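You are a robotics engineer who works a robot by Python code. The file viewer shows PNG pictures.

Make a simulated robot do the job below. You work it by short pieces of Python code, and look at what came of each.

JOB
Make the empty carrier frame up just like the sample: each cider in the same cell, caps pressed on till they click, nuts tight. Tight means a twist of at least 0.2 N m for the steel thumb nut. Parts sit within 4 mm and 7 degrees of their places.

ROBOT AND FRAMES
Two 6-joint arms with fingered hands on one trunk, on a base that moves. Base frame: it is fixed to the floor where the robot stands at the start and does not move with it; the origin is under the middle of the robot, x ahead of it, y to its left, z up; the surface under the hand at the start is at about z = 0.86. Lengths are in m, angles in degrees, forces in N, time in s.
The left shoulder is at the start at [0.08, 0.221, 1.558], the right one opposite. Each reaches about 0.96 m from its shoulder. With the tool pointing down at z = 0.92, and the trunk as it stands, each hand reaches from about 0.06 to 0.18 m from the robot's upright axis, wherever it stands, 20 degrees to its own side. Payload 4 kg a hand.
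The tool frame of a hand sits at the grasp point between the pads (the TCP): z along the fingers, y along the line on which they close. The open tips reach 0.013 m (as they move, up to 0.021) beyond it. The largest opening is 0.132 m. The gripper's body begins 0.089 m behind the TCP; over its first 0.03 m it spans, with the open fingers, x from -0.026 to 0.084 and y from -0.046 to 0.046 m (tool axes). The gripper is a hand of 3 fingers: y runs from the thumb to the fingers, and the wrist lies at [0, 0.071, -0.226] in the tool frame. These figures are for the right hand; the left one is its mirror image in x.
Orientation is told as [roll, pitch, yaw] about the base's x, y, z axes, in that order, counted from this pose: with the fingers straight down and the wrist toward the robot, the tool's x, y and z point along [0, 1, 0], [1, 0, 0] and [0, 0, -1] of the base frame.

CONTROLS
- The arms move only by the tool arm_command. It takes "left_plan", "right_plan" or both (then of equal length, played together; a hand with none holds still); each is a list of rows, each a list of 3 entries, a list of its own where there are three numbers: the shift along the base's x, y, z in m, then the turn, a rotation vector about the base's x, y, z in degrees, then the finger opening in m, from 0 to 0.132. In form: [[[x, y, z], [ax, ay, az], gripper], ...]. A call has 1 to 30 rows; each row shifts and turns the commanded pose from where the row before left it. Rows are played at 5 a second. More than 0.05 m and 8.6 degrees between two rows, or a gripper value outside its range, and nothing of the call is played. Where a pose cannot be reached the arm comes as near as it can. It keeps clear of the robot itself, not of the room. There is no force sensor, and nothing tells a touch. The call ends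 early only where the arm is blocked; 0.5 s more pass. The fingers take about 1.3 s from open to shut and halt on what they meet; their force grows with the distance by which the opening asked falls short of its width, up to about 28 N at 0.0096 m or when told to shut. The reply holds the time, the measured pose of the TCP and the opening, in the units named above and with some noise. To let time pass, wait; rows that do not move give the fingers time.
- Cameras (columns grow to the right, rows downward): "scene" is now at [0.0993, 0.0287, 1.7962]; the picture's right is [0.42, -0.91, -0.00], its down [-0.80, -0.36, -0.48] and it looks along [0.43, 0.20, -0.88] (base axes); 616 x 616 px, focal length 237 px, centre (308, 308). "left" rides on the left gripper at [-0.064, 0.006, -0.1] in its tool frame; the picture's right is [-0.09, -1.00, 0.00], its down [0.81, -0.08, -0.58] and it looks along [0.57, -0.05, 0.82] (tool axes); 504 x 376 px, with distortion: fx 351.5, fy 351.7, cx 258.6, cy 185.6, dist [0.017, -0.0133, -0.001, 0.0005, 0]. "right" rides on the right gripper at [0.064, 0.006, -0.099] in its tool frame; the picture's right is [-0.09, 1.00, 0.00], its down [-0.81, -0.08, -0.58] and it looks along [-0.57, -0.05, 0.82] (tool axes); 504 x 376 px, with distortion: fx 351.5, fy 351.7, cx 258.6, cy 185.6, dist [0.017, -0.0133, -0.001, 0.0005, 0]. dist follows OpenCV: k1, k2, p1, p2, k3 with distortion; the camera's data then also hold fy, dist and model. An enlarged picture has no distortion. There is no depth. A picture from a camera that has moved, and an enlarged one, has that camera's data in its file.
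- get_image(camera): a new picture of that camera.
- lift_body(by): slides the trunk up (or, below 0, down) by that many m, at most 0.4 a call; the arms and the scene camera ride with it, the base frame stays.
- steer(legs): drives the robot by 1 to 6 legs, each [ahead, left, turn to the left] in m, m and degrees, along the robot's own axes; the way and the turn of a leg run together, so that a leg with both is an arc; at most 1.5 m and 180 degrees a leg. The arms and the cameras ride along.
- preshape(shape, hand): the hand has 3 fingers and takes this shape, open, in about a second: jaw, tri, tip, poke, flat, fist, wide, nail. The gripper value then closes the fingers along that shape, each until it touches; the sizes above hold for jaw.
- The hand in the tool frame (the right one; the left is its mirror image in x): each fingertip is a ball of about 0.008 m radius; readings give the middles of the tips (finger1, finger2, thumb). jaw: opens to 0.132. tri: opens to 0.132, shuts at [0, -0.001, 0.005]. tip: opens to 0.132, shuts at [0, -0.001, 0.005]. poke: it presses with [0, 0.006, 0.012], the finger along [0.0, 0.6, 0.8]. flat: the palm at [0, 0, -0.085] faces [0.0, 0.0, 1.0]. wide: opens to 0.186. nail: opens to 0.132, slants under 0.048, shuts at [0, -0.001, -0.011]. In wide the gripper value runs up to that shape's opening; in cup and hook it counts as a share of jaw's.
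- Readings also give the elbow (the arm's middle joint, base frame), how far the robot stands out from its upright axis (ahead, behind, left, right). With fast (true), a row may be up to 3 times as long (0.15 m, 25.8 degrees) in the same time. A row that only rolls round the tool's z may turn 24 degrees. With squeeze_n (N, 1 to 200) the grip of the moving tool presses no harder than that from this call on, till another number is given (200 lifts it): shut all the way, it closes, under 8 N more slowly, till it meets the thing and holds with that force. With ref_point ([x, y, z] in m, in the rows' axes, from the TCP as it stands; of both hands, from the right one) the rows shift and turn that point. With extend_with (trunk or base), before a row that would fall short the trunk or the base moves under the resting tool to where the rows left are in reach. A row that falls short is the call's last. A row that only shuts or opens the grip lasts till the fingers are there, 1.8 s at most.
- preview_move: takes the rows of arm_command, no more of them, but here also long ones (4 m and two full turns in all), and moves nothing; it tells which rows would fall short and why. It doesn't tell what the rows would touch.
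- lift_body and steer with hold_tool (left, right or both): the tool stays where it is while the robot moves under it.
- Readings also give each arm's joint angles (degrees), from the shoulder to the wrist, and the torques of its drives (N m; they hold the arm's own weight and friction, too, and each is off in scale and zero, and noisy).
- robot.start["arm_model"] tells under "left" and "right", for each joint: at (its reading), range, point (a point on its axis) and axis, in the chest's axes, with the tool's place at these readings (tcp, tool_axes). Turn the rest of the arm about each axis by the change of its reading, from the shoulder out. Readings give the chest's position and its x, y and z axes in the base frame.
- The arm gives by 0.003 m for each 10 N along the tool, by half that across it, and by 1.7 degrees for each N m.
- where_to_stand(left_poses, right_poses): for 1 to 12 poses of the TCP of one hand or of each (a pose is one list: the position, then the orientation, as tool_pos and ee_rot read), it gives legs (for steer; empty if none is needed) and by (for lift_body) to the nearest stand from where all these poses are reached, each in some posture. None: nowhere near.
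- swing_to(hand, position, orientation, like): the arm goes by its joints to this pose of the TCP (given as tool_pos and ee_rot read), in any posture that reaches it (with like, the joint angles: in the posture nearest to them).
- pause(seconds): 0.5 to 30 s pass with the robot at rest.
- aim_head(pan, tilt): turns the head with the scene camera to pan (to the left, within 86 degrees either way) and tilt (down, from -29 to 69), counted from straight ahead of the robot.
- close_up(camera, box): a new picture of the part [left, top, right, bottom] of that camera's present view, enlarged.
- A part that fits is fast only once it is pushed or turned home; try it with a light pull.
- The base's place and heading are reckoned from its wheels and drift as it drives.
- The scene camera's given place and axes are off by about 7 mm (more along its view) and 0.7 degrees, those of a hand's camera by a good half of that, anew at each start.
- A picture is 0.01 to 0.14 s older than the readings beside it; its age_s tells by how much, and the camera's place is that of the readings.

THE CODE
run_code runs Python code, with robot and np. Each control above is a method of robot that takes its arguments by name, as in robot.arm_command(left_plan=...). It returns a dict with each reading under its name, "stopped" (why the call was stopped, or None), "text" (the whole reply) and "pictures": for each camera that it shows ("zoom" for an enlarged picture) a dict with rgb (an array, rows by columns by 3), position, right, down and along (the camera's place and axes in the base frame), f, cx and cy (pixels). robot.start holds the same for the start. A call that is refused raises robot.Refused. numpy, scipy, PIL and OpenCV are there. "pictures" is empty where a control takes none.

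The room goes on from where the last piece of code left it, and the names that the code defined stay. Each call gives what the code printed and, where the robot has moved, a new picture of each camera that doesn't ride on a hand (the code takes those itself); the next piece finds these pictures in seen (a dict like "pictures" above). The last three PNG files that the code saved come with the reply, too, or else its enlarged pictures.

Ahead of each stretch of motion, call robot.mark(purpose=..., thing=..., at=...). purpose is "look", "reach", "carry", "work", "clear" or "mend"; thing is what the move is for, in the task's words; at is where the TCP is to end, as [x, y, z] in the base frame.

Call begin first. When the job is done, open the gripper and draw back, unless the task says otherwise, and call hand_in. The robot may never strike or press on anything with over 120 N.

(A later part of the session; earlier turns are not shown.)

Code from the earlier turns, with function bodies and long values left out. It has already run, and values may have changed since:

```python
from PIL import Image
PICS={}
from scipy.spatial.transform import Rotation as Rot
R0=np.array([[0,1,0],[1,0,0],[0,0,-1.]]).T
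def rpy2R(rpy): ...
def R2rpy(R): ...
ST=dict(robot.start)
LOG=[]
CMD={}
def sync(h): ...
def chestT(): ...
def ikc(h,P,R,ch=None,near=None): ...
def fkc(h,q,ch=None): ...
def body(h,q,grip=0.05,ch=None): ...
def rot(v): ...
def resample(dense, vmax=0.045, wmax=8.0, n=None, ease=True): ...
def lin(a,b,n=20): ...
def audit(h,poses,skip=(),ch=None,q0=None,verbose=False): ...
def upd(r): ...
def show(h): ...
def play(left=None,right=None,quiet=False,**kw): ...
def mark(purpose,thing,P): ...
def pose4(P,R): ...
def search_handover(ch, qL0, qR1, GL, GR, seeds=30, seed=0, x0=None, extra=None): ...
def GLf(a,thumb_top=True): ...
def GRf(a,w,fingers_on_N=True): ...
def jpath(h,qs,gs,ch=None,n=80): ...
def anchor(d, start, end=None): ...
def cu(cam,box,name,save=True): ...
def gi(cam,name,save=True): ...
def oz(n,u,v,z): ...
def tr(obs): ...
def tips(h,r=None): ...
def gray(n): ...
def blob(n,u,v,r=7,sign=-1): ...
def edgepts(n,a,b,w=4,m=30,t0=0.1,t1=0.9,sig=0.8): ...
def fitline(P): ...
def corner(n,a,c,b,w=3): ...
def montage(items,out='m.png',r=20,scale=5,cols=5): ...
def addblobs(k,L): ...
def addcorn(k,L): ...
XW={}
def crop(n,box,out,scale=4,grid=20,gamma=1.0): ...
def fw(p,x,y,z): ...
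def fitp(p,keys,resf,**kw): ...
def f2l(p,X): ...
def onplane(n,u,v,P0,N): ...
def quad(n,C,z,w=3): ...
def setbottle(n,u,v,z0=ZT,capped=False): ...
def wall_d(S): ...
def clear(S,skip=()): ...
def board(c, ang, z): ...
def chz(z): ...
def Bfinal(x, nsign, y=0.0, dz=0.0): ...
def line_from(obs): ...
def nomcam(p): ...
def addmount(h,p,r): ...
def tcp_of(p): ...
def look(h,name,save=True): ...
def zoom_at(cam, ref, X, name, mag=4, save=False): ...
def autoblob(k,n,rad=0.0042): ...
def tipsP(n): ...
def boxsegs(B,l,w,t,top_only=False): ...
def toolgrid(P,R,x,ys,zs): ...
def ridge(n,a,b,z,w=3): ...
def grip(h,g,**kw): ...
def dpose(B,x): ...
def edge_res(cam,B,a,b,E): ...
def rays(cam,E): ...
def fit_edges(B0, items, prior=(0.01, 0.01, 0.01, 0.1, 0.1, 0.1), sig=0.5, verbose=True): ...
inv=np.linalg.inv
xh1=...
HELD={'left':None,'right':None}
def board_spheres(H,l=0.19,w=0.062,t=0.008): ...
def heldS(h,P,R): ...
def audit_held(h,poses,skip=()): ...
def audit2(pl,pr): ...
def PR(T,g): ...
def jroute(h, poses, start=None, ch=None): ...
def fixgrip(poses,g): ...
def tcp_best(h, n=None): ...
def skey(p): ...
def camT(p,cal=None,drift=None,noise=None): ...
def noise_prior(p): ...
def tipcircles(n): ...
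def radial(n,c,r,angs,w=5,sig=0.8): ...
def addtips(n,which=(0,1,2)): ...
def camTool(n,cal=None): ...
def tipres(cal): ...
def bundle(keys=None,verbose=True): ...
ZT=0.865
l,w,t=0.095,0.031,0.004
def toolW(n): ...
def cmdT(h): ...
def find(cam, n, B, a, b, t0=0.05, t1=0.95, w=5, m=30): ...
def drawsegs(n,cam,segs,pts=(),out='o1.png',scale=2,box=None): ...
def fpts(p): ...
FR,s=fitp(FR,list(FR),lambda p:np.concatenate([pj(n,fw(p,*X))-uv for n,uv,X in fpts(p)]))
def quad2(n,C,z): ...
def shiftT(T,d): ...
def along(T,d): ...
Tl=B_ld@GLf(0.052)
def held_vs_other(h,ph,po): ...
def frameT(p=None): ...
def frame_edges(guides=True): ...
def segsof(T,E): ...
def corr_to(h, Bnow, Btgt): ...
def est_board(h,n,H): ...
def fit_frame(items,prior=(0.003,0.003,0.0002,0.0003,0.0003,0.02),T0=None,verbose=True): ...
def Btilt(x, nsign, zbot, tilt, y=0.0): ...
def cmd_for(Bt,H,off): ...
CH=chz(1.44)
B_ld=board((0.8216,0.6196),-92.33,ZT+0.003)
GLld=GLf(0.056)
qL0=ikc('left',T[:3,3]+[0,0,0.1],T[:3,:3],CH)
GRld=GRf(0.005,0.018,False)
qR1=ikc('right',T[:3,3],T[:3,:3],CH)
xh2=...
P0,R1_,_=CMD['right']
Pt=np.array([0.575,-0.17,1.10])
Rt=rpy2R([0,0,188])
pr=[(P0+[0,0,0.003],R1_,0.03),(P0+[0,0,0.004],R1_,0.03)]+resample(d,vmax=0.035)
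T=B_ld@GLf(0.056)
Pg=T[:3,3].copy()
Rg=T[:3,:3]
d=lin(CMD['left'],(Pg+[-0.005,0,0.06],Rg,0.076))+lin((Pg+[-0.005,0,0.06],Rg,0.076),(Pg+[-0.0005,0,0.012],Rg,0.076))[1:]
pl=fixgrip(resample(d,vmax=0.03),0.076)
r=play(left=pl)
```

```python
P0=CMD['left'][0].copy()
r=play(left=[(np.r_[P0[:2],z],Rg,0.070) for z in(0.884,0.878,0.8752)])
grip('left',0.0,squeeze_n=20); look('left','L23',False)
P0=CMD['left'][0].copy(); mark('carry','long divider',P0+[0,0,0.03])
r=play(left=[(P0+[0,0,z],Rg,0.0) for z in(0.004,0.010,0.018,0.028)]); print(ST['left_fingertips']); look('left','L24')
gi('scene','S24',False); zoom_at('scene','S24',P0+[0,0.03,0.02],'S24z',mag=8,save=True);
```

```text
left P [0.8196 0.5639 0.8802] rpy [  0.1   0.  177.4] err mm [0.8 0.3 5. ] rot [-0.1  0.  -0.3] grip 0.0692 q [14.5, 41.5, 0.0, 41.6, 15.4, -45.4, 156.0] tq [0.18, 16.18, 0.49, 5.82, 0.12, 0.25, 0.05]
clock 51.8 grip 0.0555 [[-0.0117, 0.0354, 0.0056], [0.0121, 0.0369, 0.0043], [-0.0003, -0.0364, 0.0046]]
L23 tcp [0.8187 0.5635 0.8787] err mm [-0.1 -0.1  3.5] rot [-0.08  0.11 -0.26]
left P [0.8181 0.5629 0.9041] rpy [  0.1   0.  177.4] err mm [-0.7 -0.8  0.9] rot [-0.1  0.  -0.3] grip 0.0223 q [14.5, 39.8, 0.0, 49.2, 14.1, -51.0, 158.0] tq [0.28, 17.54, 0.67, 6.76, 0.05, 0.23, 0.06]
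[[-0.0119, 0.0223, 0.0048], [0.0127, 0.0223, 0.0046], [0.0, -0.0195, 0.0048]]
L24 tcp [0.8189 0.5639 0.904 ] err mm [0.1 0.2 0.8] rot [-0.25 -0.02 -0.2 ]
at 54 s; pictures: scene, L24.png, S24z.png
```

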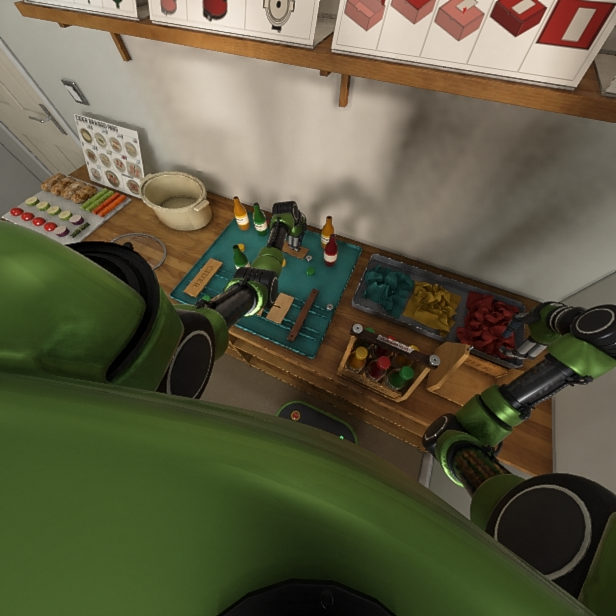

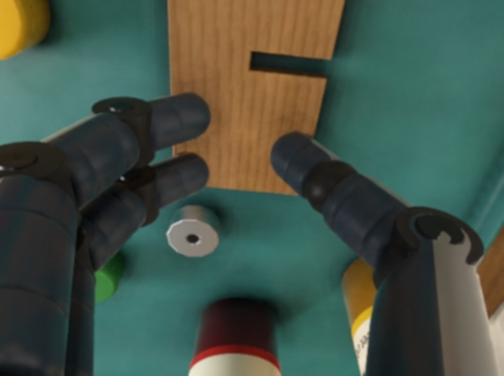

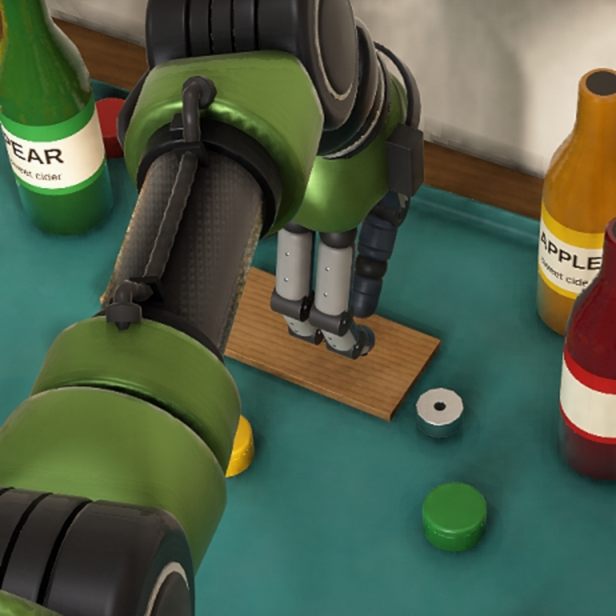

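```python
mark('mend','long divider',Pg)
r=robot.preshape(shape='nail',hand='left'); upd(r); print(r['left_grip_width'],r['left_fingertips'],r['left_tool_pos'])
grip('left',0.070); look('left','L25'); zoom_at('scene','S24',CMD['left'][0]+[0,0,0.0],'S25z',mag=12,save=True);
```

```text
0.1314 [[-0.0118, 0.0709, 0.0062], [0.012, 0.068, 0.0063], [-0.0001, -0.0711, 0.0057]] [0.6895, 0.7147, 0.9042]
clock 56.0 grip 0.0702 [[-0.0124, 0.0402, 0.0042], [0.0118, 0.0398, 0.0037], [-0.0004, -0.0428, 0.0028]]
L25 tcp [0.8189 0.5638 0.904 ] err mm [0.1 0.2 0.8] rot [-0.25 -0.01 -0.2 ]
at 56 s; pictures: scene, L25.png, S25z.png
```

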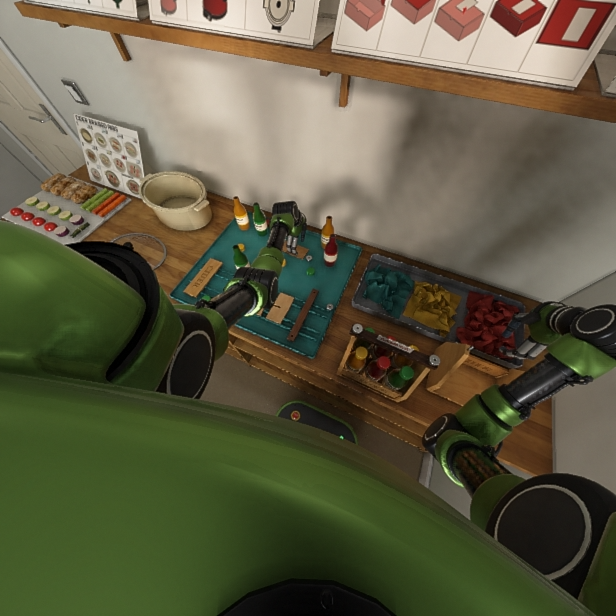

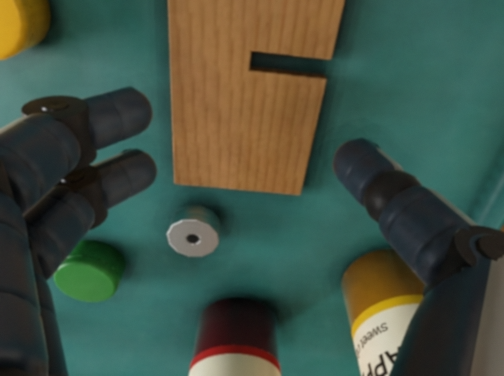

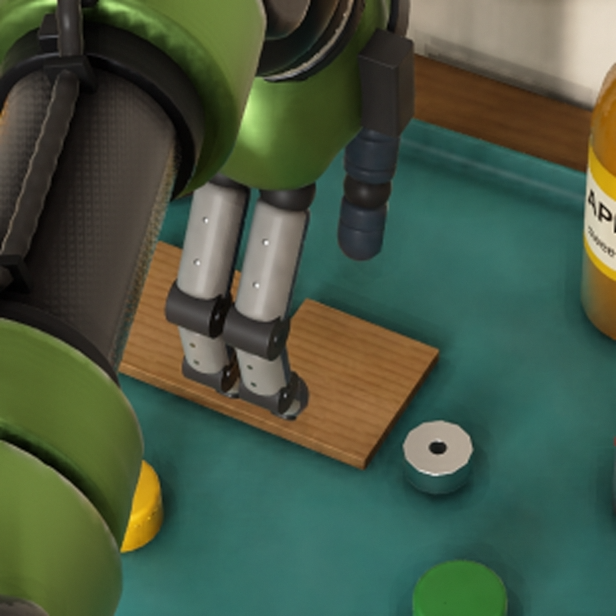

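```python
def body(h,q,grip=0.05,ch=None):
    P,R,pts=fkc(h,q,ch); S=[]
    for a,b,r in((pts[1],pts[3],0.06),(pts[3],pts[5],0.052)):
        for t_ in np.linspace(0,1,9): S.append((*(a+(b-a)*t_),r))
    sx=1 if h=='right' else -1
    loc=[(0,0.071,-0.226,0.055),(0,0.04,-0.19,0.045),(0,0.015,-0.155,0.045),(0,0,-0.12,0.046),(sx*0.064,0.006,-0.105,0.022),(sx*0.04,0.006,-0.115,0.02)]
    g=max(grip,0.006)/2+0.008
    for t_ in np.linspace(0,1,6):
        y=g*(1-t_)+0.024*t_+0.023*np.sin(np.pi*t_); z=0.005-0.094*t_; r=0.0085+0.005*t_
        loc+= [(0.012,y,z,r),(-0.012,y,z,r),(0,-y,z,r)]
    for x,y,z,r in loc: S.append((*(P+R@np.array([x,y,z])),r))
    return np.array(S)
c=camT('L25'); t6=0.003
it=[(c,(-l,-w,t6),(l,-w,t6),edgepts('L25',(167,0),(174,183))),(c,(-l,w,t6),(l,w,t6),np.r_[edgepts('L25',(345,0),(332,57),m=10),edgepts('L25',(327,80),(302,194))]),(c,(l,-w,t6),(l,w,t6),edgepts('L25',(174,184),(302,194)))]
B_ld=fit_edges(B_ld,it,prior=(0.01,0.01,0.0005,0.001,0.001,0.1)); print(B_ld[:3,3])
for a,b in(((251,52),(331,59)),((250,70),(327,77))): print('slot edge',[(inv(B_ld)@np.r_[X,1])[:2] for X in ridge('L25',a,b,ZT+0.006,2)])
T=B_ld@GLf(0.019); Pg=T[:3,3].copy(); Pg[2]=0.878; Rg=T[:3,:3]
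Pc=Pg+[-0.0003,0,0]
pl=[((CMD['left'][0]*2+Pc+[0,0,0.024])/3,Rg,0.074),((CMD['left'][0]+2*(Pc+[0,0,0.022]))/3,Rg,0.074)]+[(Pc+[0,0,z],Rg,0.074) for z in(0.017,0.008,0.001,-0.003,-0.0045)]
audit('left',pl,skip=('table',))
```

```text
shift mm [-0.6  0.1 -0.7] turn [-0.    0.   -0.97] sd [0.2 0.2 0.3] [0.06 0.06 0.17] res px [0.09, 0.1, 0.08]
[0.8217 0.6202 0.8673]
slot edge [array([0.0291, 0.0032]), array([0.0291, 0.0278])]
slot edge [array([0.0363, 0.0035]), array([0.0363, 0.0279])]
left 7 rows; joint margin (np.float64(17.4), 0) max dq 5.4 clear ((0.015, 'y1', 27), 5) q end [ 18.  48.   0.  28.  21. -39. 147.]
at 56 s; pictures: none, as the robot has not moved
```

```python
mark('mend','long divider',Pg)
r=play(left=pl); look('left','L26',False); print(ST['left_fingertips'])
grip('left',0.0,squeeze_n=5); look('left','L27'); show('left')
gi('scene','S27',False); zoom_at('scene','S27',Pg,'S27z',mag=12,save=True);
```

```text
left P [0.821  0.6023 0.8773] rpy [  0.   -0.1 176.9] err mm [0.7 1.  3.8] rot [0.  0.1 0.2] grip 0.0744 q [17.9, 46.1, 0.0, 33.0, 19.8, -42.7, 148.9] tq [-0.26, 15.71, 0.21, 5.59, 0.13, 0.36, -0.11]
L26 tcp [0.8197 0.6025 0.878 ] err mm [-0.6  1.2  4.5] rot [0.01 0.21 0.28]
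[[-0.0124, 0.0463, 0.004], [0.012, 0.0455, 0.0048], [0.001, -0.0454, 0.0036]]
clock 58.6 grip 0.0522 [[-0.0112, 0.0342, -0.0074], [0.0121, 0.0336, -0.0085], [-0.0001, -0.0345, -0.0087]]
L27 tcp [0.8209 0.6012 0.8749] err mm [ 0.6 -0.1  1.4] rot [-0.1   0.1   0.23]
left P [0.8216 0.6022 0.8762] rpy [  0.1  -0.1 176.9] err mm [1.3 0.9 2.7] rot [-0.1  0.1  0.2] grip 0.0522 q [18.0, 45.9, 0.0, 33.0, 20.0, -42.5, 148.8] tq [0.48, 17.96, 0.35, 6.34, 0.18, 0.34, -0.03]
at 59 s; pictures: scene, L27.png, S27z.png
```

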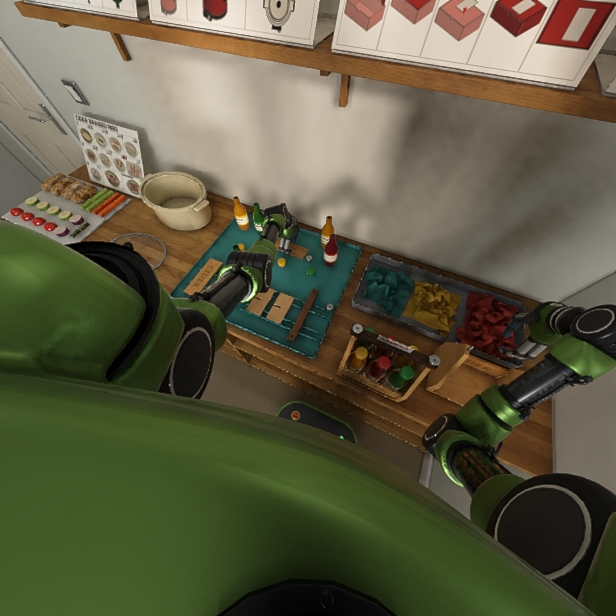

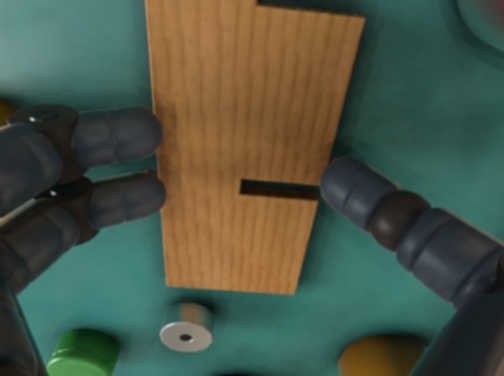

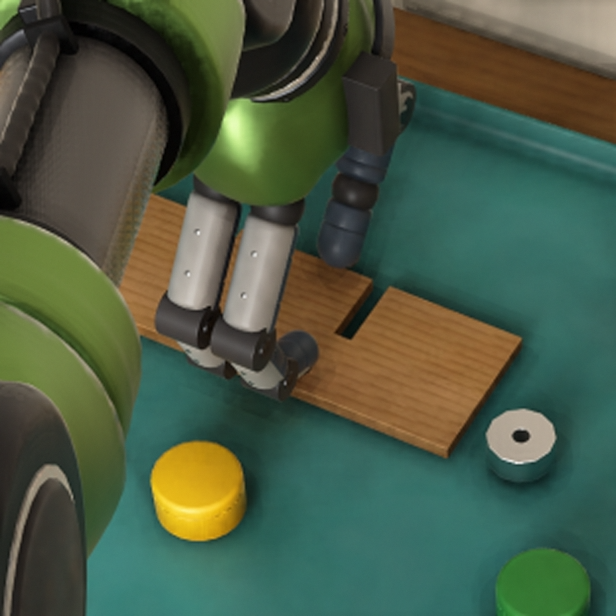

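```python
print([x['clock'] for x in LOG[-5:]]); print(LOG[-1]['text'])
zoom_at('scene','S27',Pg+[-0.03,-0.01,0],'S27y',mag=24,save=True)
cu('left',[290,130,400,212],'L27t'); cu('left',[80,95,240,225],'L27f');
```

```text
[53.2, 54.6, 56.0, 57.8, 58.6]
clock: 58.6
left_tool_pos: [0.685, 0.7539, 0.8762]
left_ee_rot: [0.1, -0.1, -171.6]
left_grip_width: 0.0522
left_shape: nail
left_fingertips: [[-0.0112, 0.0342, -0.0074], [0.0121, 0.0336, -0.0085], [-0.0001, -0.0345, -0.0087]]
left_joint angles: [18.0, 45.9, 0.0, 33.0, 20.0, -42.5, 148.8]
left_joint torques: [0.48, 17.96, 0.35, 6.34, 0.18, 0.34, -0.03]
left_elbow: [0.3251, 0.5827, 1.2058]
right_tool_pos: [0.5979, -0.0503, 1.1007]
right_ee_rot: [-0.1, 0.2, -160.7]
right_grip_width: 0.0297
right_shape: jaw
right_fingertips: [[0.0117, 0.0232, 0.0051], [-0.0115, 0.0233, 0.0052], [0.0007, -0.0242, 0.0035]]
right_joint angles: [23.5, 15.0, 0.0, 125.3, 20.4, -103.6, 160.0]
right_joint torques: [-3.04, 8.48, -0.22, 6.5, -0.14, 0.41, -0.08]
right_elbow: [0.2857, -0.0232, 1.0863]
left joints allow a turn about the tool's z of: [20.0, -10.0]
trunk travel left (down, up): [-0.693, 0.147]
robot x, y, heading: [0.0334, 0.2038, 11.5]
stands out: [0.829, 0.29, 0.499, 0.453]
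chest position: [0.0367, 0.2055, 1.44]
chest axes: [[0.9804, 0.1971, -0.0028], [-0.1971, 0.9804, -0.0001], [0.0028, 0.0006, 1.0]]
head pan, tilt: [24.5, 61.2]
at 60 s; pictures: S27y.png, L27t.png, L27f.png
```

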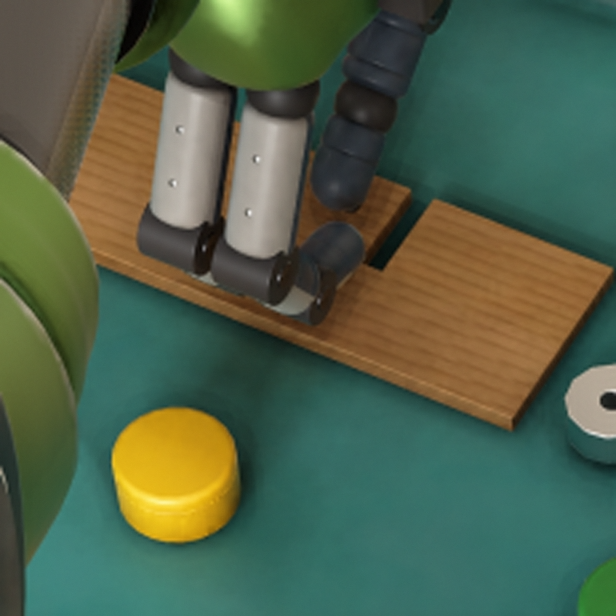

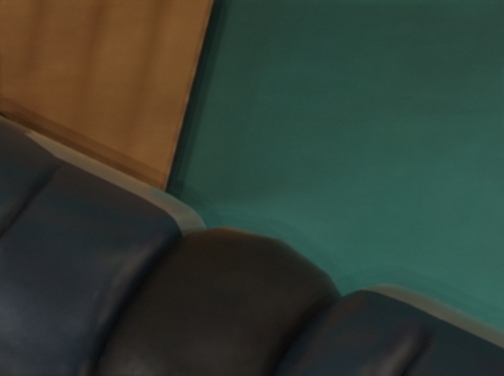

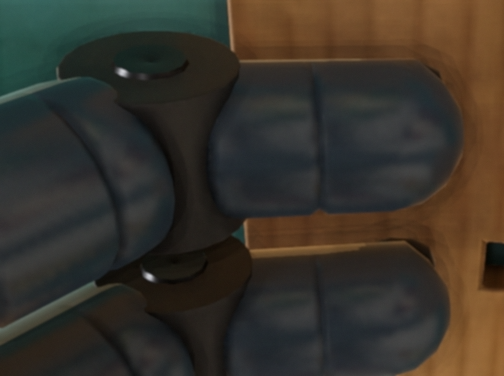

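```python
P0=CMD['left'][0].copy()
r=play(left=[(np.r_[P0[:2],z],Rg,0.0) for z in(0.885,0.898)],quiet=True)
r=robot.preshape(shape='jaw',hand='left'); upd(r); print(r['left_grip_width'],r['left_fingertips'],r['left_tool_pos'],r['left_shape'])
CMD['left'][2]=0.132; look('left','L28',False)
c=camT('L28'); it=[find(c,'L28',B_ld,(-l,-w,t6),(l,-w,t6),0.55,0.97),find(c,'L28',B_ld,(-l,w,t6),(l,w,t6),0.72,0.97),find(c,'L28',B_ld,(l,-w,t6),(l,w,t6),0.1,0.9)]
B_ld=fit_edges(B_ld,it,prior=(0.01,0.01,0.0005,0.001,0.001,0.1))
T=B_ld@GLf(0.019); Pg=T[:3,3].copy(); Pg[2]=0.878; Rg=T[:3,:3]; Pc=Pg+[-0.0003,-0.0005,0]
pl=[(Pc+[0,0,z],Rg,0.071) for z in(0.019,0.018,0.015,0.008,0.001,-0.003,-0.0045)]
r=play(left=pl); print(ST['left_fingertips'])
grip('left',0.0,squeeze_n=5)
r=play(left=[tuple(CMD['left'])]*2); print(ST['left_fingertips'],ST['clock']); look('left','L29')
```

```text
0.1303 [[-0.012, 0.0716, 0.0058], [0.0125, 0.0694, 0.007], [0.0, -0.0727, 0.0045]] [0.6861, 0.7533, 0.8985] jaw
L28 tcp [0.8207 0.6028 0.8989] err mm [0.5 1.5 0.9] rot [-0.14  0.08  0.29]
shift mm [-0.2 -0.6  0.7] turn [-0.   -0.01  0.05] sd [0.4 0.2 0.3] [0.06 0.06 0.2 ] res px [0.1, 0.1, 0.1]
left P [0.8199 0.6019 0.8781] rpy [  0.   -0.2 176.9] err mm [0.1 0.9 4.6] rot [0.  0.2 0.1] grip 0.0702 q [17.9, 46.0, 0.0, 33.2, 19.7, -42.9, 149.0] tq [-0.83, 14.8, 0.51, 4.79, 0.19, 0.15, 0.16]
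[[-0.0117, 0.0436, 0.0054], [0.0117, 0.044, 0.0047], [0.0002, -0.0434, 0.0038]]
clock 64.8 grip 0.0584 [[-0.0119, 0.0378, 0.0052], [0.0123, 0.039, 0.005], [0.0003, -0.0381, 0.0042]]
left P [0.8209 0.6019 0.8779] rpy [  0.   -0.1 176.9] err mm [1.1 0.9 4.4] rot [0.  0.1 0.1] grip 0.0546 q [17.9, 46.0, 0.0, 33.2, 19.6, -42.9, 149.1] tq [0.05, 14.51, 0.43, 5.1, 0.15, 0.15, 0.04]
[[-0.0118, 0.0361, 0.0053], [0.0121, 0.0355, 0.0054], [0.0003, -0.0344, 0.0042]] 65.6
L29 tcp [0.8214 0.6021 0.8779] err mm [1.7 1.  4.4] rot [-0.03  0.12  0.19]
at 66 s; pictures: scene, L29.png
```

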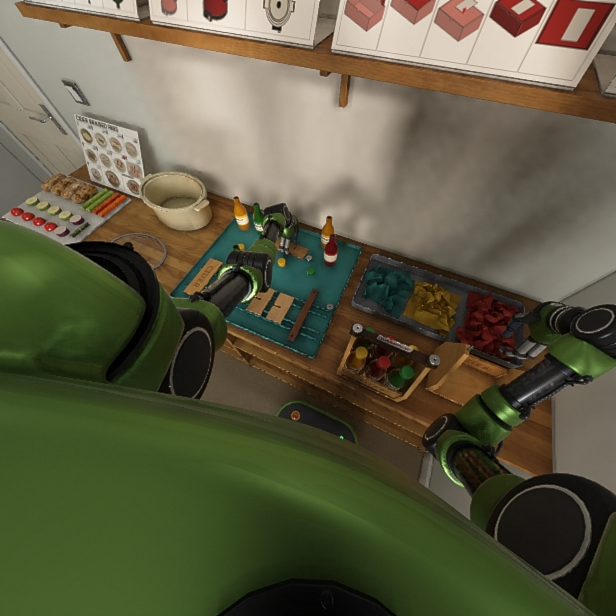

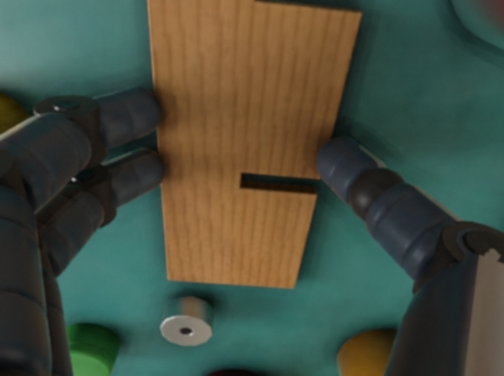

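```python
def fit_in_left(n,H0,ed,t_):
    c=camTool(n); it=[(c,a,b,edgepts(n,p,q)) for a,b,p,q in ed]
    return fit_edges(H0,it,prior=(0.01,0.01,0.01,0.02,0.02,0.1))
ed=[((-l,-w,t6),(l,-w,t6),(147,0),(153,85)),((-l,-w,t6),(l,-w,t6),(161,190),(167,279)),((-l,w,t6),(l,w,t6),(361,12),(333,130)),((-l,w,t6),(l,w,t6),(317,195),(295,289)),((l,-w,t6),(l,w,t6),(167,279),(295,289)),((-0.029,0,t6),(-0.029,w,t6),(255,1),(361,11))]
G=GLf(0.019); G[2,3]=0.01
H29=fit_in_left('L29',inv(G),ed,t6); print(H29); print('top face in tool z',(H29@[0.019,0,t6,1])[:3])
gi('scene','S29',False); zoom_at('scene','S29',Pg+[0.0,-0.01,0],'S29y',mag=22,save=True)
cu('left',[290,115,400,197],'L29t'); cu('left',[80,75,240,205],'L29f');
```

```text
shift mm [ 0.2 -0.3 -0.6] turn [ 0.01 -0.36 -0.06] sd [0.1 0.1 0.2] [0.47 0.12 0.06] res px [0.06, 0.1, 0.12, 0.11, 0.08, 0.13]
[[ 1.      0.0011 -0.0062 -0.0188]
 [ 0.0011 -1.      0.0002  0.0003]
 [-0.0062 -0.0002 -1.      0.0106]
 [ 0.      0.      0.      1.    ]]
top face in tool z [0.0002 0.0003 0.0075]
at 66 s; pictures: S29y.png, L29t.png, L29f.png
```

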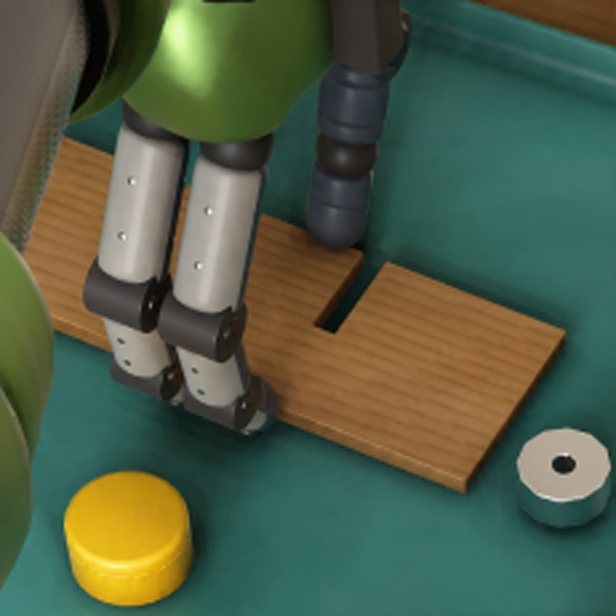

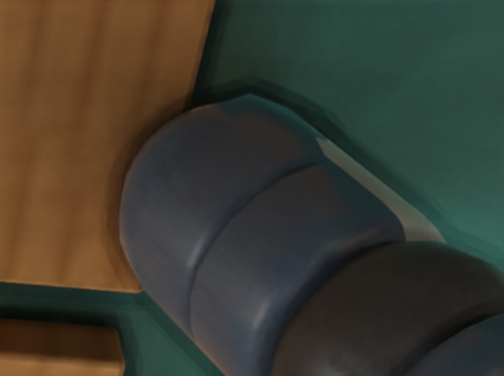

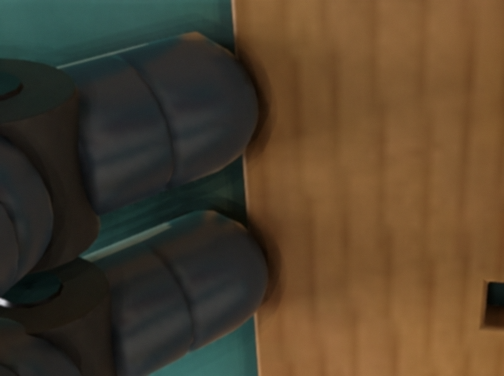

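```python
P0=CMD['left'][0].copy(); mark('carry','long divider',P0+[0,0,0.024])
r=play(left=[(P0+[0,0,z],Rg,0.0) for z in(0.003,0.008,0.016,0.024)]); print(ST['left_fingertips'],ST['clock']); look('left','L30')
zoom_at('scene','S29',Pg+[0.0,0.0,0.02],'S30y',mag=12,save=True);
```

```text
left P [0.8203 0.6017 0.8997] rpy [  0.1  -0.1 177. ] err mm [0.6 0.7 2.2] rot [-0.1  0.1  0.2] grip 0.0296 q [18.0, 43.5, 0.0, 41.7, 18.0, -48.4, 151.7] tq [0.14, 17.74, 0.11, 6.31, 0.15, 0.22, 0.05]
[[-0.0121, 0.0251, 0.0066], [0.0124, 0.0247, 0.0054], [-0.0006, -0.0223, 0.0045]] 67.0
L30 tcp [0.8197 0.6022 0.8991] err mm [-0.1  1.2  1.6] rot [-0.08  0.1   0.21]
at 68 s; pictures: scene, L30.png, S30y.png
```

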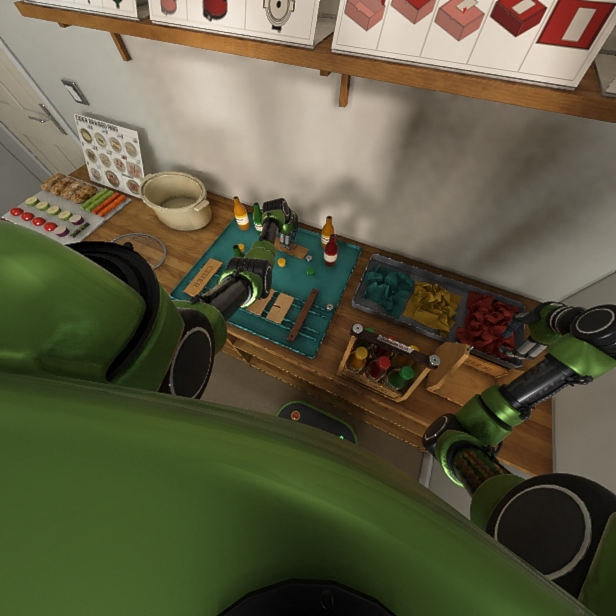

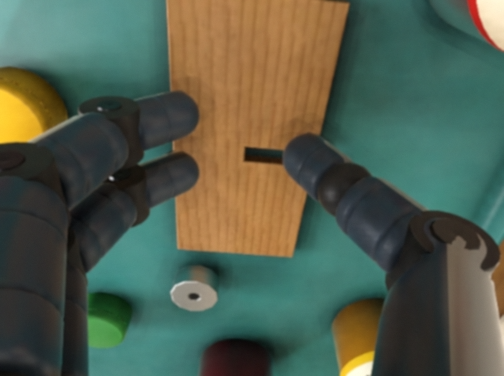

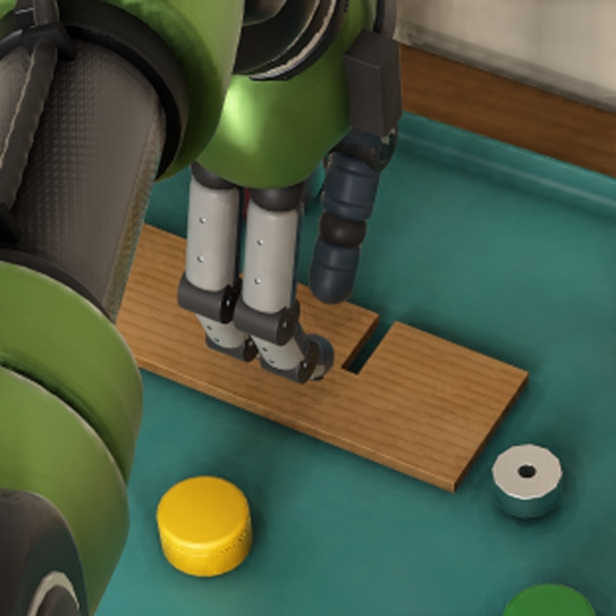

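```python
look('left','L31',False); c=camT('L31')
it=[find(c,'L31',B_ld,(-l,-w,t6),(l,-w,t6),0.36,0.5),find(c,'L31',B_ld,(-l,-w,t6),(l,-w,t6),0.82,0.97),find(c,'L31',B_ld,(-l,w,t6),(l,w,t6),0.38,0.52),find(c,'L31',B_ld,(-l,w,t6),(l,w,t6),0.8,0.97),find(c,'L31',B_ld,(l,-w,t6),(l,w,t6),0.1,0.9)]
B_ld=fit_edges(B_ld,it,prior=(0.01,0.01,0.0005,0.001,0.001,0.1)); Hn=inv(toolW('L31'))@B_ld; print(Hn)
T=cmdT('left')@Hn@GLf(0.018); Pc=T[:3,3].copy(); Rg=Rot.from_euler('z',R2rpy(T[:3,:3])[2],degrees=True).as_matrix()@R0; Pc[2]=0.878; print(Pc,CMD['left'][0])
mark('mend','long divider',Pc+[0,0,0.004])
pl=[(Pc+[0,0,z],Rg,0.054) for z in(0.019,0.018,0.016,0.011,0.005,0.001,0.0)]
r=play(left=pl,squeeze_n=20); print(ST['left_fingertips']); look('left','L32')
c=camTool('L32'); H0=inv(GLf(0.018)); H0[2,3]=0.0145
it=[find(c,'L32',H0,(-l,-w,t6),(l,-w,t6),0.36,0.46,8),find(c,'L32',H0,(-l,-w,t6),(l,-w,t6),0.8,0.97,8),find(c,'L32',H0,(-l,w,t6),(l,w,t6),0.38,0.5,8),find(c,'L32',H0,(-l,w,t6),(l,w,t6),0.8,0.97,8),find(c,'L32',H0,(l,-w,t6),(l,w,t6),0.1,0.9,8)]
H32=fit_edges(H0,it,prior=(0.01,0.01,0.01,0.02,0.02,0.1)); print('top face in tool',(H32@[0.018,0,t6,1])[:3])
```

```text
L31 tcp [0.8197 0.6022 0.8992] err mm [-0.1  1.2  1.7] rot [-0.08  0.08  0.2 ]
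shift mm [ 0.4 -0.1 -0.5] turn [-0.   -0.    0.13] sd [0.3 0.1 0.2] [0.06 0.06 0.07] res px [0.04, 3.77, 0.11, 0.12, 0.09]
[[ 1.      0.0013  0.0014 -0.018 ]
 [ 0.0013 -1.      0.0014 -0.0005]
 [ 0.0014 -0.0014 -1.      0.0316]
 [ 0.      0.      0.      1.    ]]
[0.8202 0.601  0.878 ] [0.8198 0.601  0.8975]
left P [0.8202 0.6016 0.8804] rpy [  0.1  -0.1 176.9] err mm [-0.   0.6  2.4] rot [-0.1  0.1  0.2] grip 0.0537 q [18.0, 45.3, 0.0, 34.9, 19.5, -43.8, 149.4] tq [0.69, 17.06, -0.31, 6.21, 0.15, 0.25, -0.07]
[[-0.0118, 0.0348, 0.0052], [0.0118, 0.035, 0.0047], [0.0005, -0.0374, 0.0048]]
L32 tcp [0.8218 0.6028 0.8803] err mm [1.6 1.8 2.3] rot [-0.09  0.04  0.3 ]
shift mm [-0.2  0.3  2.1] turn [-0.04 -0.2  -0.07] sd [0.4 0.1 0.2] [0.49 0.21 0.06] res px [0.02, 0.08, 0.06, 0.05, 0.11]
top face in tool [-0.0002 -0.0003  0.0093]
at 70 s; pictures: scene, L32.png
```

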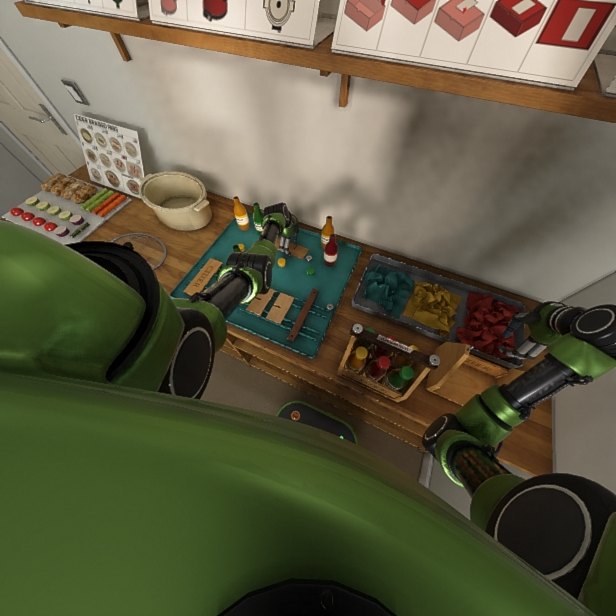

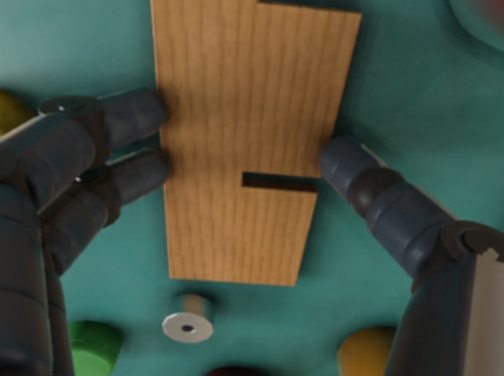

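```python
def hold_state(n,a=0.018,zz=0.0145):
    look('left',n,False); c=camTool(n); H0=inv(GLf(a)); H0[2,3]=zz
    it=[find(c,n,H0,(-l,-w,t6),(l,-w,t6),0.36,0.46,10),find(c,n,H0,(-l,-w,t6),(l,-w,t6),0.82,0.97,10),find(c,n,H0,(-l,w,t6),(l,w,t6),0.38,0.48,10),find(c,n,H0,(-l,w,t6),(l,w,t6),0.82,0.97,10),find(c,n,H0,(l,-w,t6),(l,w,t6),0.1,0.9,10)]
    H=fit_edges(H0,it,prior=(0.01,0.01,0.01,0.05,0.05,0.1)); print('top face in tool',(H@[a,0,t6,1])[:3],'grip',ST['left_grip_width'],ST['left_fingertips']); return H
grip('left',0.0,squeeze_n=20)
r=play(left=[tuple(CMD['left'])]*2); H33=hold_state('L33')
```

```text
clock 70.5 grip 0.0465 [[-0.0118, 0.0312, 0.0053], [0.0124, 0.0302, 0.0049], [0.0001, -0.0299, 0.0025]]
left P [0.8204 0.6025 0.8827] rpy [  0.1  -0.2 177. ] err mm [0.2 1.5 4.7] rot [-0.1  0.2  0.3] grip 0.045 q [18.0, 45.6, 0.0, 34.7, 19.3, -43.9, 149.5] tq [0.04, 15.15, 0.47, 5.58, 0.25, 0.13, 0.12]
L33 tcp [0.8204 0.6027 0.8812] err mm [0.2 1.7 3.2] rot [-0.12  0.27  0.28]
shift mm [0.3 0.8 0.5] turn [ 0.18 -0.18 -0.1 ] sd [0.4 0.1 0.2] [0.53 0.21 0.06] res px [0.05, 0.08, 0.07, 0.08, 0.07]
top face in tool [ 0.0003 -0.0008  0.0109] grip 0.045 [[-0.0118, 0.0312, 0.0053], [0.0124, 0.0302, 0.0049], [0.0001, -0.0299, 0.0025]]
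at 71 s; pictures: scene
```

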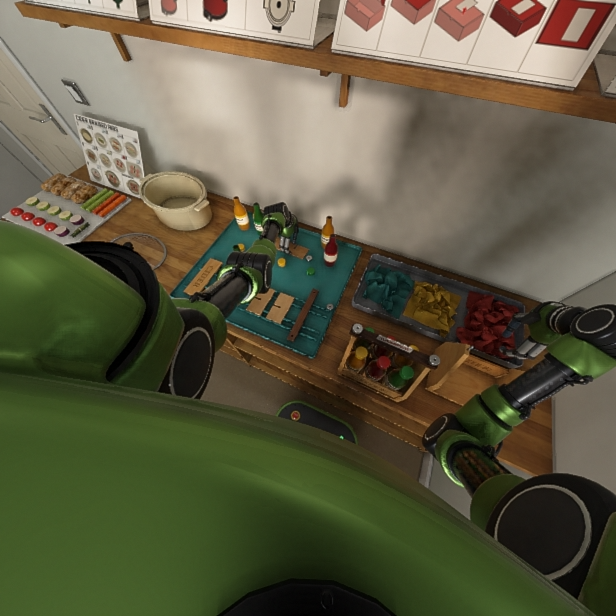

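```python
P0=CMD['left'][0].copy(); Rg=CMD['left'][1]; mark('carry','long divider',P0+[0,0,0.028])
r=play(left=[(P0+[0,0,z],Rg,0.0) for z in(0.002,0.005,0.010,0.018,0.028)]); H34=hold_state('L34'); Image.fromarray(PICS['L34']['rgb']).save('L34.png'); print(H34)
```

```text
left P [0.8204 0.6025 0.9072] rpy [  0.1  -0.1 177. ] err mm [0.2 1.5 1.2] rot [-0.1  0.1  0.3] grip 0.0446 q [18.0, 43.1, 0.0, 43.6, 17.6, -50.0, 152.2] tq [-0.45, 18.09, 0.05, 6.95, 0.12, 0.14, 0.05]
L34 tcp [0.8209 0.6027 0.9069] err mm [0.7 1.7 0.9] rot [-0.08  0.11  0.26]
shift mm [0.4 0.7 0.2] turn [ 0.31 -0.3  -0.11] sd [0.4 0.1 0.2] [0.66 0.21 0.06] res px [0.07, 0.06, 0.08, 0.04, 0.17]
top face in tool [ 0.0004 -0.0006  0.0112] grip 0.0446 [[-0.0118, 0.0312, 0.0053], [0.0124, 0.0302, 0.0049], [-0.0001, -0.029, 0.0029]]
[[ 1.      0.0019 -0.0052 -0.0176]
 [ 0.002  -1.      0.0055 -0.0007]
 [-0.0052 -0.0055 -1.      0.0143]
 [ 0.      0.      0.      1.    ]]
at 73 s; pictures: scene, L34.png
```

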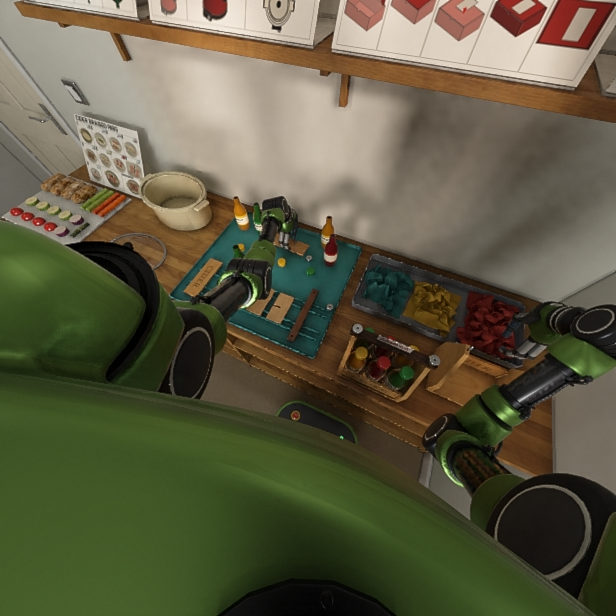

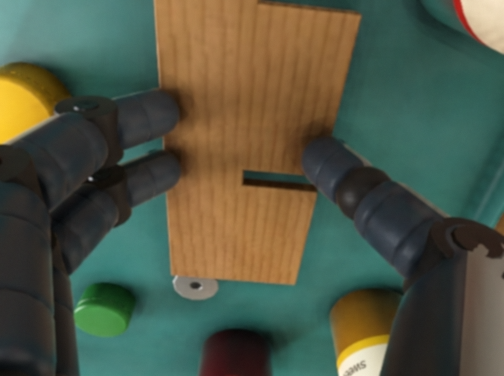

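```python
HL=H34; HELD['left']=board_spheres(HL,t=0.006)
P,R=tcp_of('R0')
sg=toolgrid(P,R,0,[0],[0])[:0]+[[P+R@np.array([x,0.006,z]) for z in(-0.09,-0.11,-0.13)] for x in(0.064,0.084,0.096)]+[[P+R@np.array([x,0.006,z]) for x in(0.064,0.096)] for z in(-0.09,-0.11,-0.13)]
drawsegs('s_frame',camT('s_frame'),sg,out='o1.png',scale=5,box=(420,150,616,330))
P,R=tcp_of('L13'); sg=[[P+R@np.array([-x,0.006,z]) for z in(-0.09,-0.11,-0.13)] for x in(0.064,0.084,0.096)]+[[P+R@np.array([-x,0.006,z]) for x in(0.064,0.096)] for z in(-0.09,-0.11,-0.13)]
drawsegs('R13',camT('R13'),sg,out='o2.png',scale=4,box=(0,0,150,200));
```

```text
at 73 s; pictures: o1.png, o2.png
```

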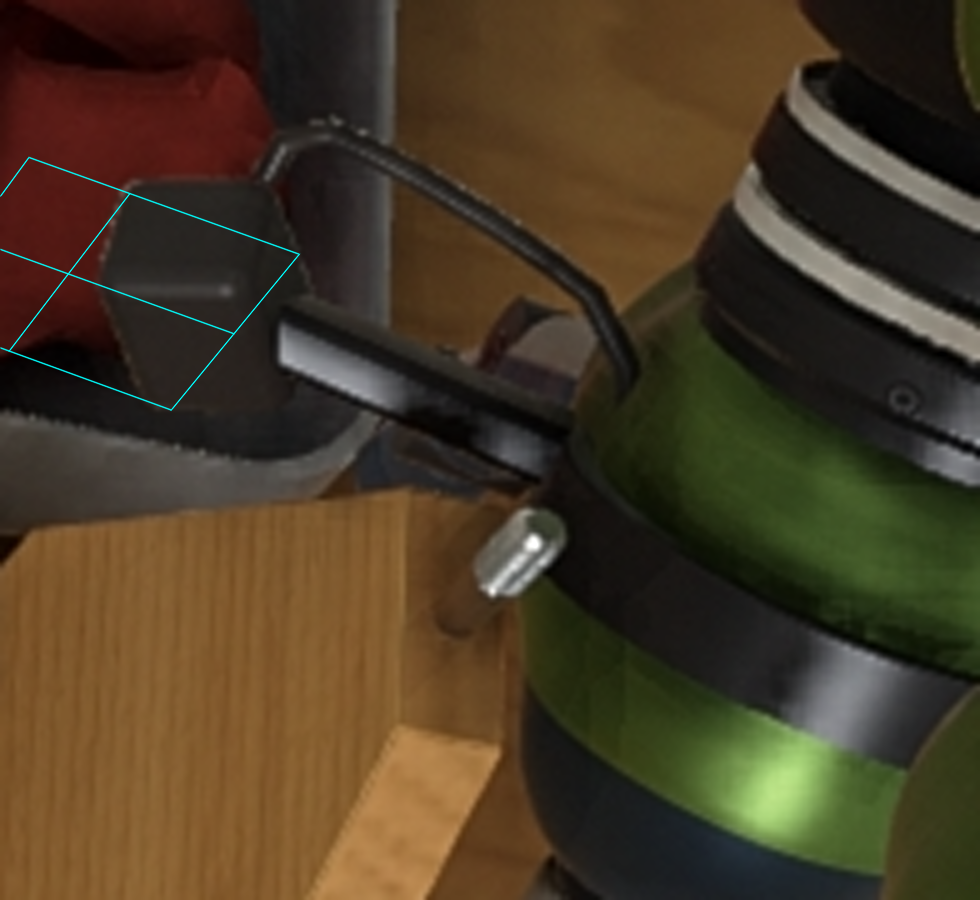

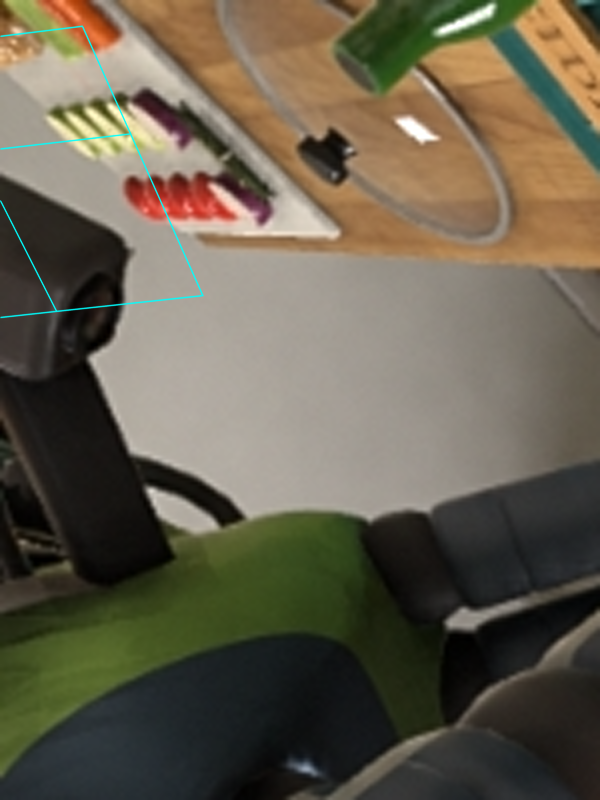

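```python
def GRl(a,w_,fn,lean=0,roll=3.5):
    G=GRf(a,w_,fn); G[:3,:3]=rot([0,0,-lean])@G[:3,:3]
    return G@pose4([0,0,0.005],np.eye(3))@pose4([0,0,0],rot([-roll,0,0]))@pose4([0,0,-0.005],np.eye(3))
GRld=GRl(-0.0135,0.017,False,6); GL=inv(HL)
T=Bfinal(0,1)@GRld; q=ikc('right',T[:3,3],T[:3,:3]); print(np.round(q),clear(body('right',q,0.006)))
T=Bfinal(0,1,dz=0.12)@GRld; qR1=ikc('right',T[:3,3],T[:3,:3]); print(np.round(qR1))
qL0=np.array(ST['left_joint angles'])
BH2,xh2=search_handover(chestT(),qL0,qR1,GL,GRld,seeds=3,x0=xh2,extra=lambda B:300*max(0,B[2,3]-1.15)+1000*max(0,0.62-B[0,3])+1000*max(0,0.22-B[1,3]))
TL=BH2@GL; TRpre=along(BH2@GRld,-0.05)
P0,R0_,_=CMD['left']
dl=jroute('left',[(P0+[-0.03,-0.01,0.06],R0_,0.0),(P0+[-0.09,-0.1,0.19],rot([0,0,-12])@rot([-12,0,0])@R0_,0.0),PR(TL,0.0)])
dr=jroute('right',[(CMD['right'][0]+[0.07,0.05,0.09],CMD['right'][1],0.03),PR(TRpre,0.04)])
pl=resample(dl,vmax=0.035,wmax=6.5); pr=fixgrip(resample(dr,n=len(pl)),0.04)
audit('left',pl); audit_held('left',pl); audit('right',pr); audit2(pl,pr); held_vs_other('left',pl[-4:],pr[-4:])
```

```text
[ 25.  -3.   0. 114.  10. -75. 155.] (0.009, 'frame', 22)
[ 25.   5.   0. 127.   9. -95. 158.]
223 pos [0.7195 0.22   1.15  ] L [-0.83  0.11  0.55] W [ 0.38 -0.6   0.7 ] N [0.41 0.79 0.45] aa 0.036
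     [  4.  43.   0.  58.  97. -96. 135.] 19 0.103 0.192
     [ -5.  47.   0.  64.  70. -92. 142.] 23 0.045 0.197
225 pos [0.7285 0.2252 1.1497] L [-0.9   0.13  0.41] W [ 0.29 -0.52  0.8 ] N [0.32 0.84 0.43] aa 0.036
     [  5.  41.   0.  59. 102. -96. 126.] 19 0.12 0.188
     [ -7.  47.   0.  68.  64. -92. 138.] 23 0.045 0.195
230 pos [0.705 0.22  1.15 ] L [-0.93  0.11  0.35] W [ 0.3  -0.35  0.89] N [0.22 0.93 0.29] aa 0.036
     [  6.  31.   0.  69. 111. -90. 123.] 25 0.116 0.144
     [ -11.   47.    0.   73.   56. -100.  138.] 15 0.045 0.19
left 123 rows; joint margin (np.float64(12.9), 57) max dq 78.8 clear ((-0.022, 'brk', 22), 90) q end [  4.  43.   0.  58.  97. -96. 135.]
left held clear ((-0.003, 'shelf', 0), 21) [0.021, 0.074, -0.003, -0.003, 0.099, 0.082, 0.016, -0.003, -0.003, -0.003, 0.128]
right 123 rows; joint margin (np.float64(3.6), 25) max dq 1.1 clear ((0.002, 'shelf', 18), 80) q end [ -3.  52.   0.  61.  71. -95. 143.]
hand to hand [0.322 0.322 0.322 0.322 0.322 0.322 0.322 0.322 0.322 0.322 0.322 0.322 0.322 0.322 0.322 0.322 0.322 0.322 0.322 0.322 0.322 0.322 0.322 0.322
 0.322 0.322 0.322 0.322 0.322 0.322 0.322 0.322 0.322 0.322 0.322 0.322 0.322 0.322 0.322 0.322 0.322 0.322 0.322 0.322 0.322 0.322 0.322 0.322
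 0.322 0.322 0.322 0.322 0.322 0.322 0.322 0.322 0.322 0.322 0.322 0.322 0.322 0.322 0.322 0.31  0.289 0.27  0.256 0.246 0.241 0.239 0.238 0.241
 0.243 0.249 0.258 0.27  0.284 0.299 0.303 0.305 0.307 0.31  0.314 0.318 0.322 0.322 0.322 0.322 0.317 0.312 0.307 0.304 0.298 0.293 0.289 0.284
 0.281 0.275 0.271 0.268 0.263 0.259 0.255 0.25  0.243 0.234 0.224 0.215 0.205 0.191 0.179 0.165 0.152 0.139 0.127 0.112 0.092 0.07  0.048 0.028
 0.013 0.011 0.015]
held to other hand [0.041 0.036 0.034 0.03 ]
at 73 s; pictures: none, as the robot has not moved
```

```python
def jroute(h,poses,start=None,ch=None,q0=None):
    start=start or tuple(CMD[h]); q=ikc(h,start[0],start[1],ch,near=np.array(ST[h+'_joint angles']) if q0 is None else q0); qs=[q]; gs=[start[2]]
    for p in poses:
        if isinstance(p,np.ndarray): qs.append(p); gs.append(poses[-1][2])
        else:
            q=ikc(h,p[0],p[1],ch); assert q is not None,'out of reach'
            if abs(q[4])>140: print('note: flipped wrist',np.round(q))
            qs.append(q); gs.append(p[2])
    return anchor(jpath(h,qs,gs,ch),start,poses[-1])
qa=np.array(ST['left_joint angles']); qb=ikc('left',TL[:3,3],TL[:3,:3])
dl=jroute('left',[(P0+[-0.025,-0.005,0.06],R0_,0.0),np.array([14,36,0,76,35,-78,146.]),PR(TL,0.0)])
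qr=np.array(ST['right_joint angles'])
dr=jroute('right',[np.array([14,30,0,104,40,-101,152.]),PR(TRpre,0.04)])
pl=resample(dl,vmax=0.035,wmax=6.5); pr=fixgrip(resample(dr,n=len(pl)),0.04)
audit('left',pl); audit_held('left',pl); audit('right',pr); audit2(pl,pr); held_vs_other('left',pl[-4:],pr[-4:])
```

```text
left 19 rows; joint margin (np.float64(15.9), 1) max dq 11.7 clear ((0.022, 'b6n', 26), 7) q end [  4.  43.   0.  58.  97. -96. 135.]
left held clear ((-0.003, 'b6n', 0), 11) [0.021, 0.035, 0.037, 0.025, 0.029, 0.013, 0.014, 0.012, 0.01, 0.006, 0.001, -0.003, 0.013, 0.045, 0.077, 0.108, 0.137, 0.157, 0.162]
right 19 rows; joint margin (np.float64(12.2), 0) max dq 4.3 clear ((0.02, 'sampleH', 8), 10) q end [ -3.  52.   0.  61.  71. -95. 143.]
hand to hand [0.322 0.322 0.322 0.322 0.322 0.322 0.322 0.322 0.322 0.322 0.308 0.26  0.214 0.17  0.128 0.089 0.054 0.027 0.015]
held to other hand [0.094 0.061 0.038 0.03 ]
at 73 s; pictures: none, as the robot has not moved
```

```python
dl=jroute('left',[(P0+[-0.035,-0.003,0.06],R0_,0.0),np.array([16,30,0,90,22,-84,152.]),np.array([11,36,0,80,52,-90,145.]),PR(TL,0.0)])
dr=jroute('right',[np.array([18,34,0,98,36,-102,153.]),PR(TRpre,0.035)])
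pl=resample(dl,vmax=0.035,wmax=6.5); pr=fixgrip(resample(dr,n=len(pl)),0.035)
audit('left',pl); audit_held('left',pl); audit('right',pr); audit2(pl,pr); held_vs_other('left',pl[-4:],pr[-4:])
```

```text
left 20 rows; joint margin (np.float64(16.0), 2) max dq 12.5 clear ((0.035, 'b3', 35), 0) q end [  4.  43.   0.  58.  97. -96. 135.]
left held clear ((0.004, 'b6n', 0), 12) [0.024, 0.05, 0.072, 0.066, 0.044, 0.022, 0.004, 0.041, 0.104, 0.156]
right 20 rows; joint margin (np.float64(12.1), 0) max dq 4.7 clear ((0.044, 'sampleH', 8), 7) q end [ -3.  52.   0.  61.  71. -95. 143.]
hand to hand [0.322 0.322 0.322 0.322 0.322 0.322 0.322 0.322 0.322 0.322 0.322 0.318 0.27  0.224 0.179 0.136 0.096 0.059 0.029 0.017]
held to other hand [0.101 0.066 0.039 0.029]
at 73 s; pictures: none, as the robot has not moved
```

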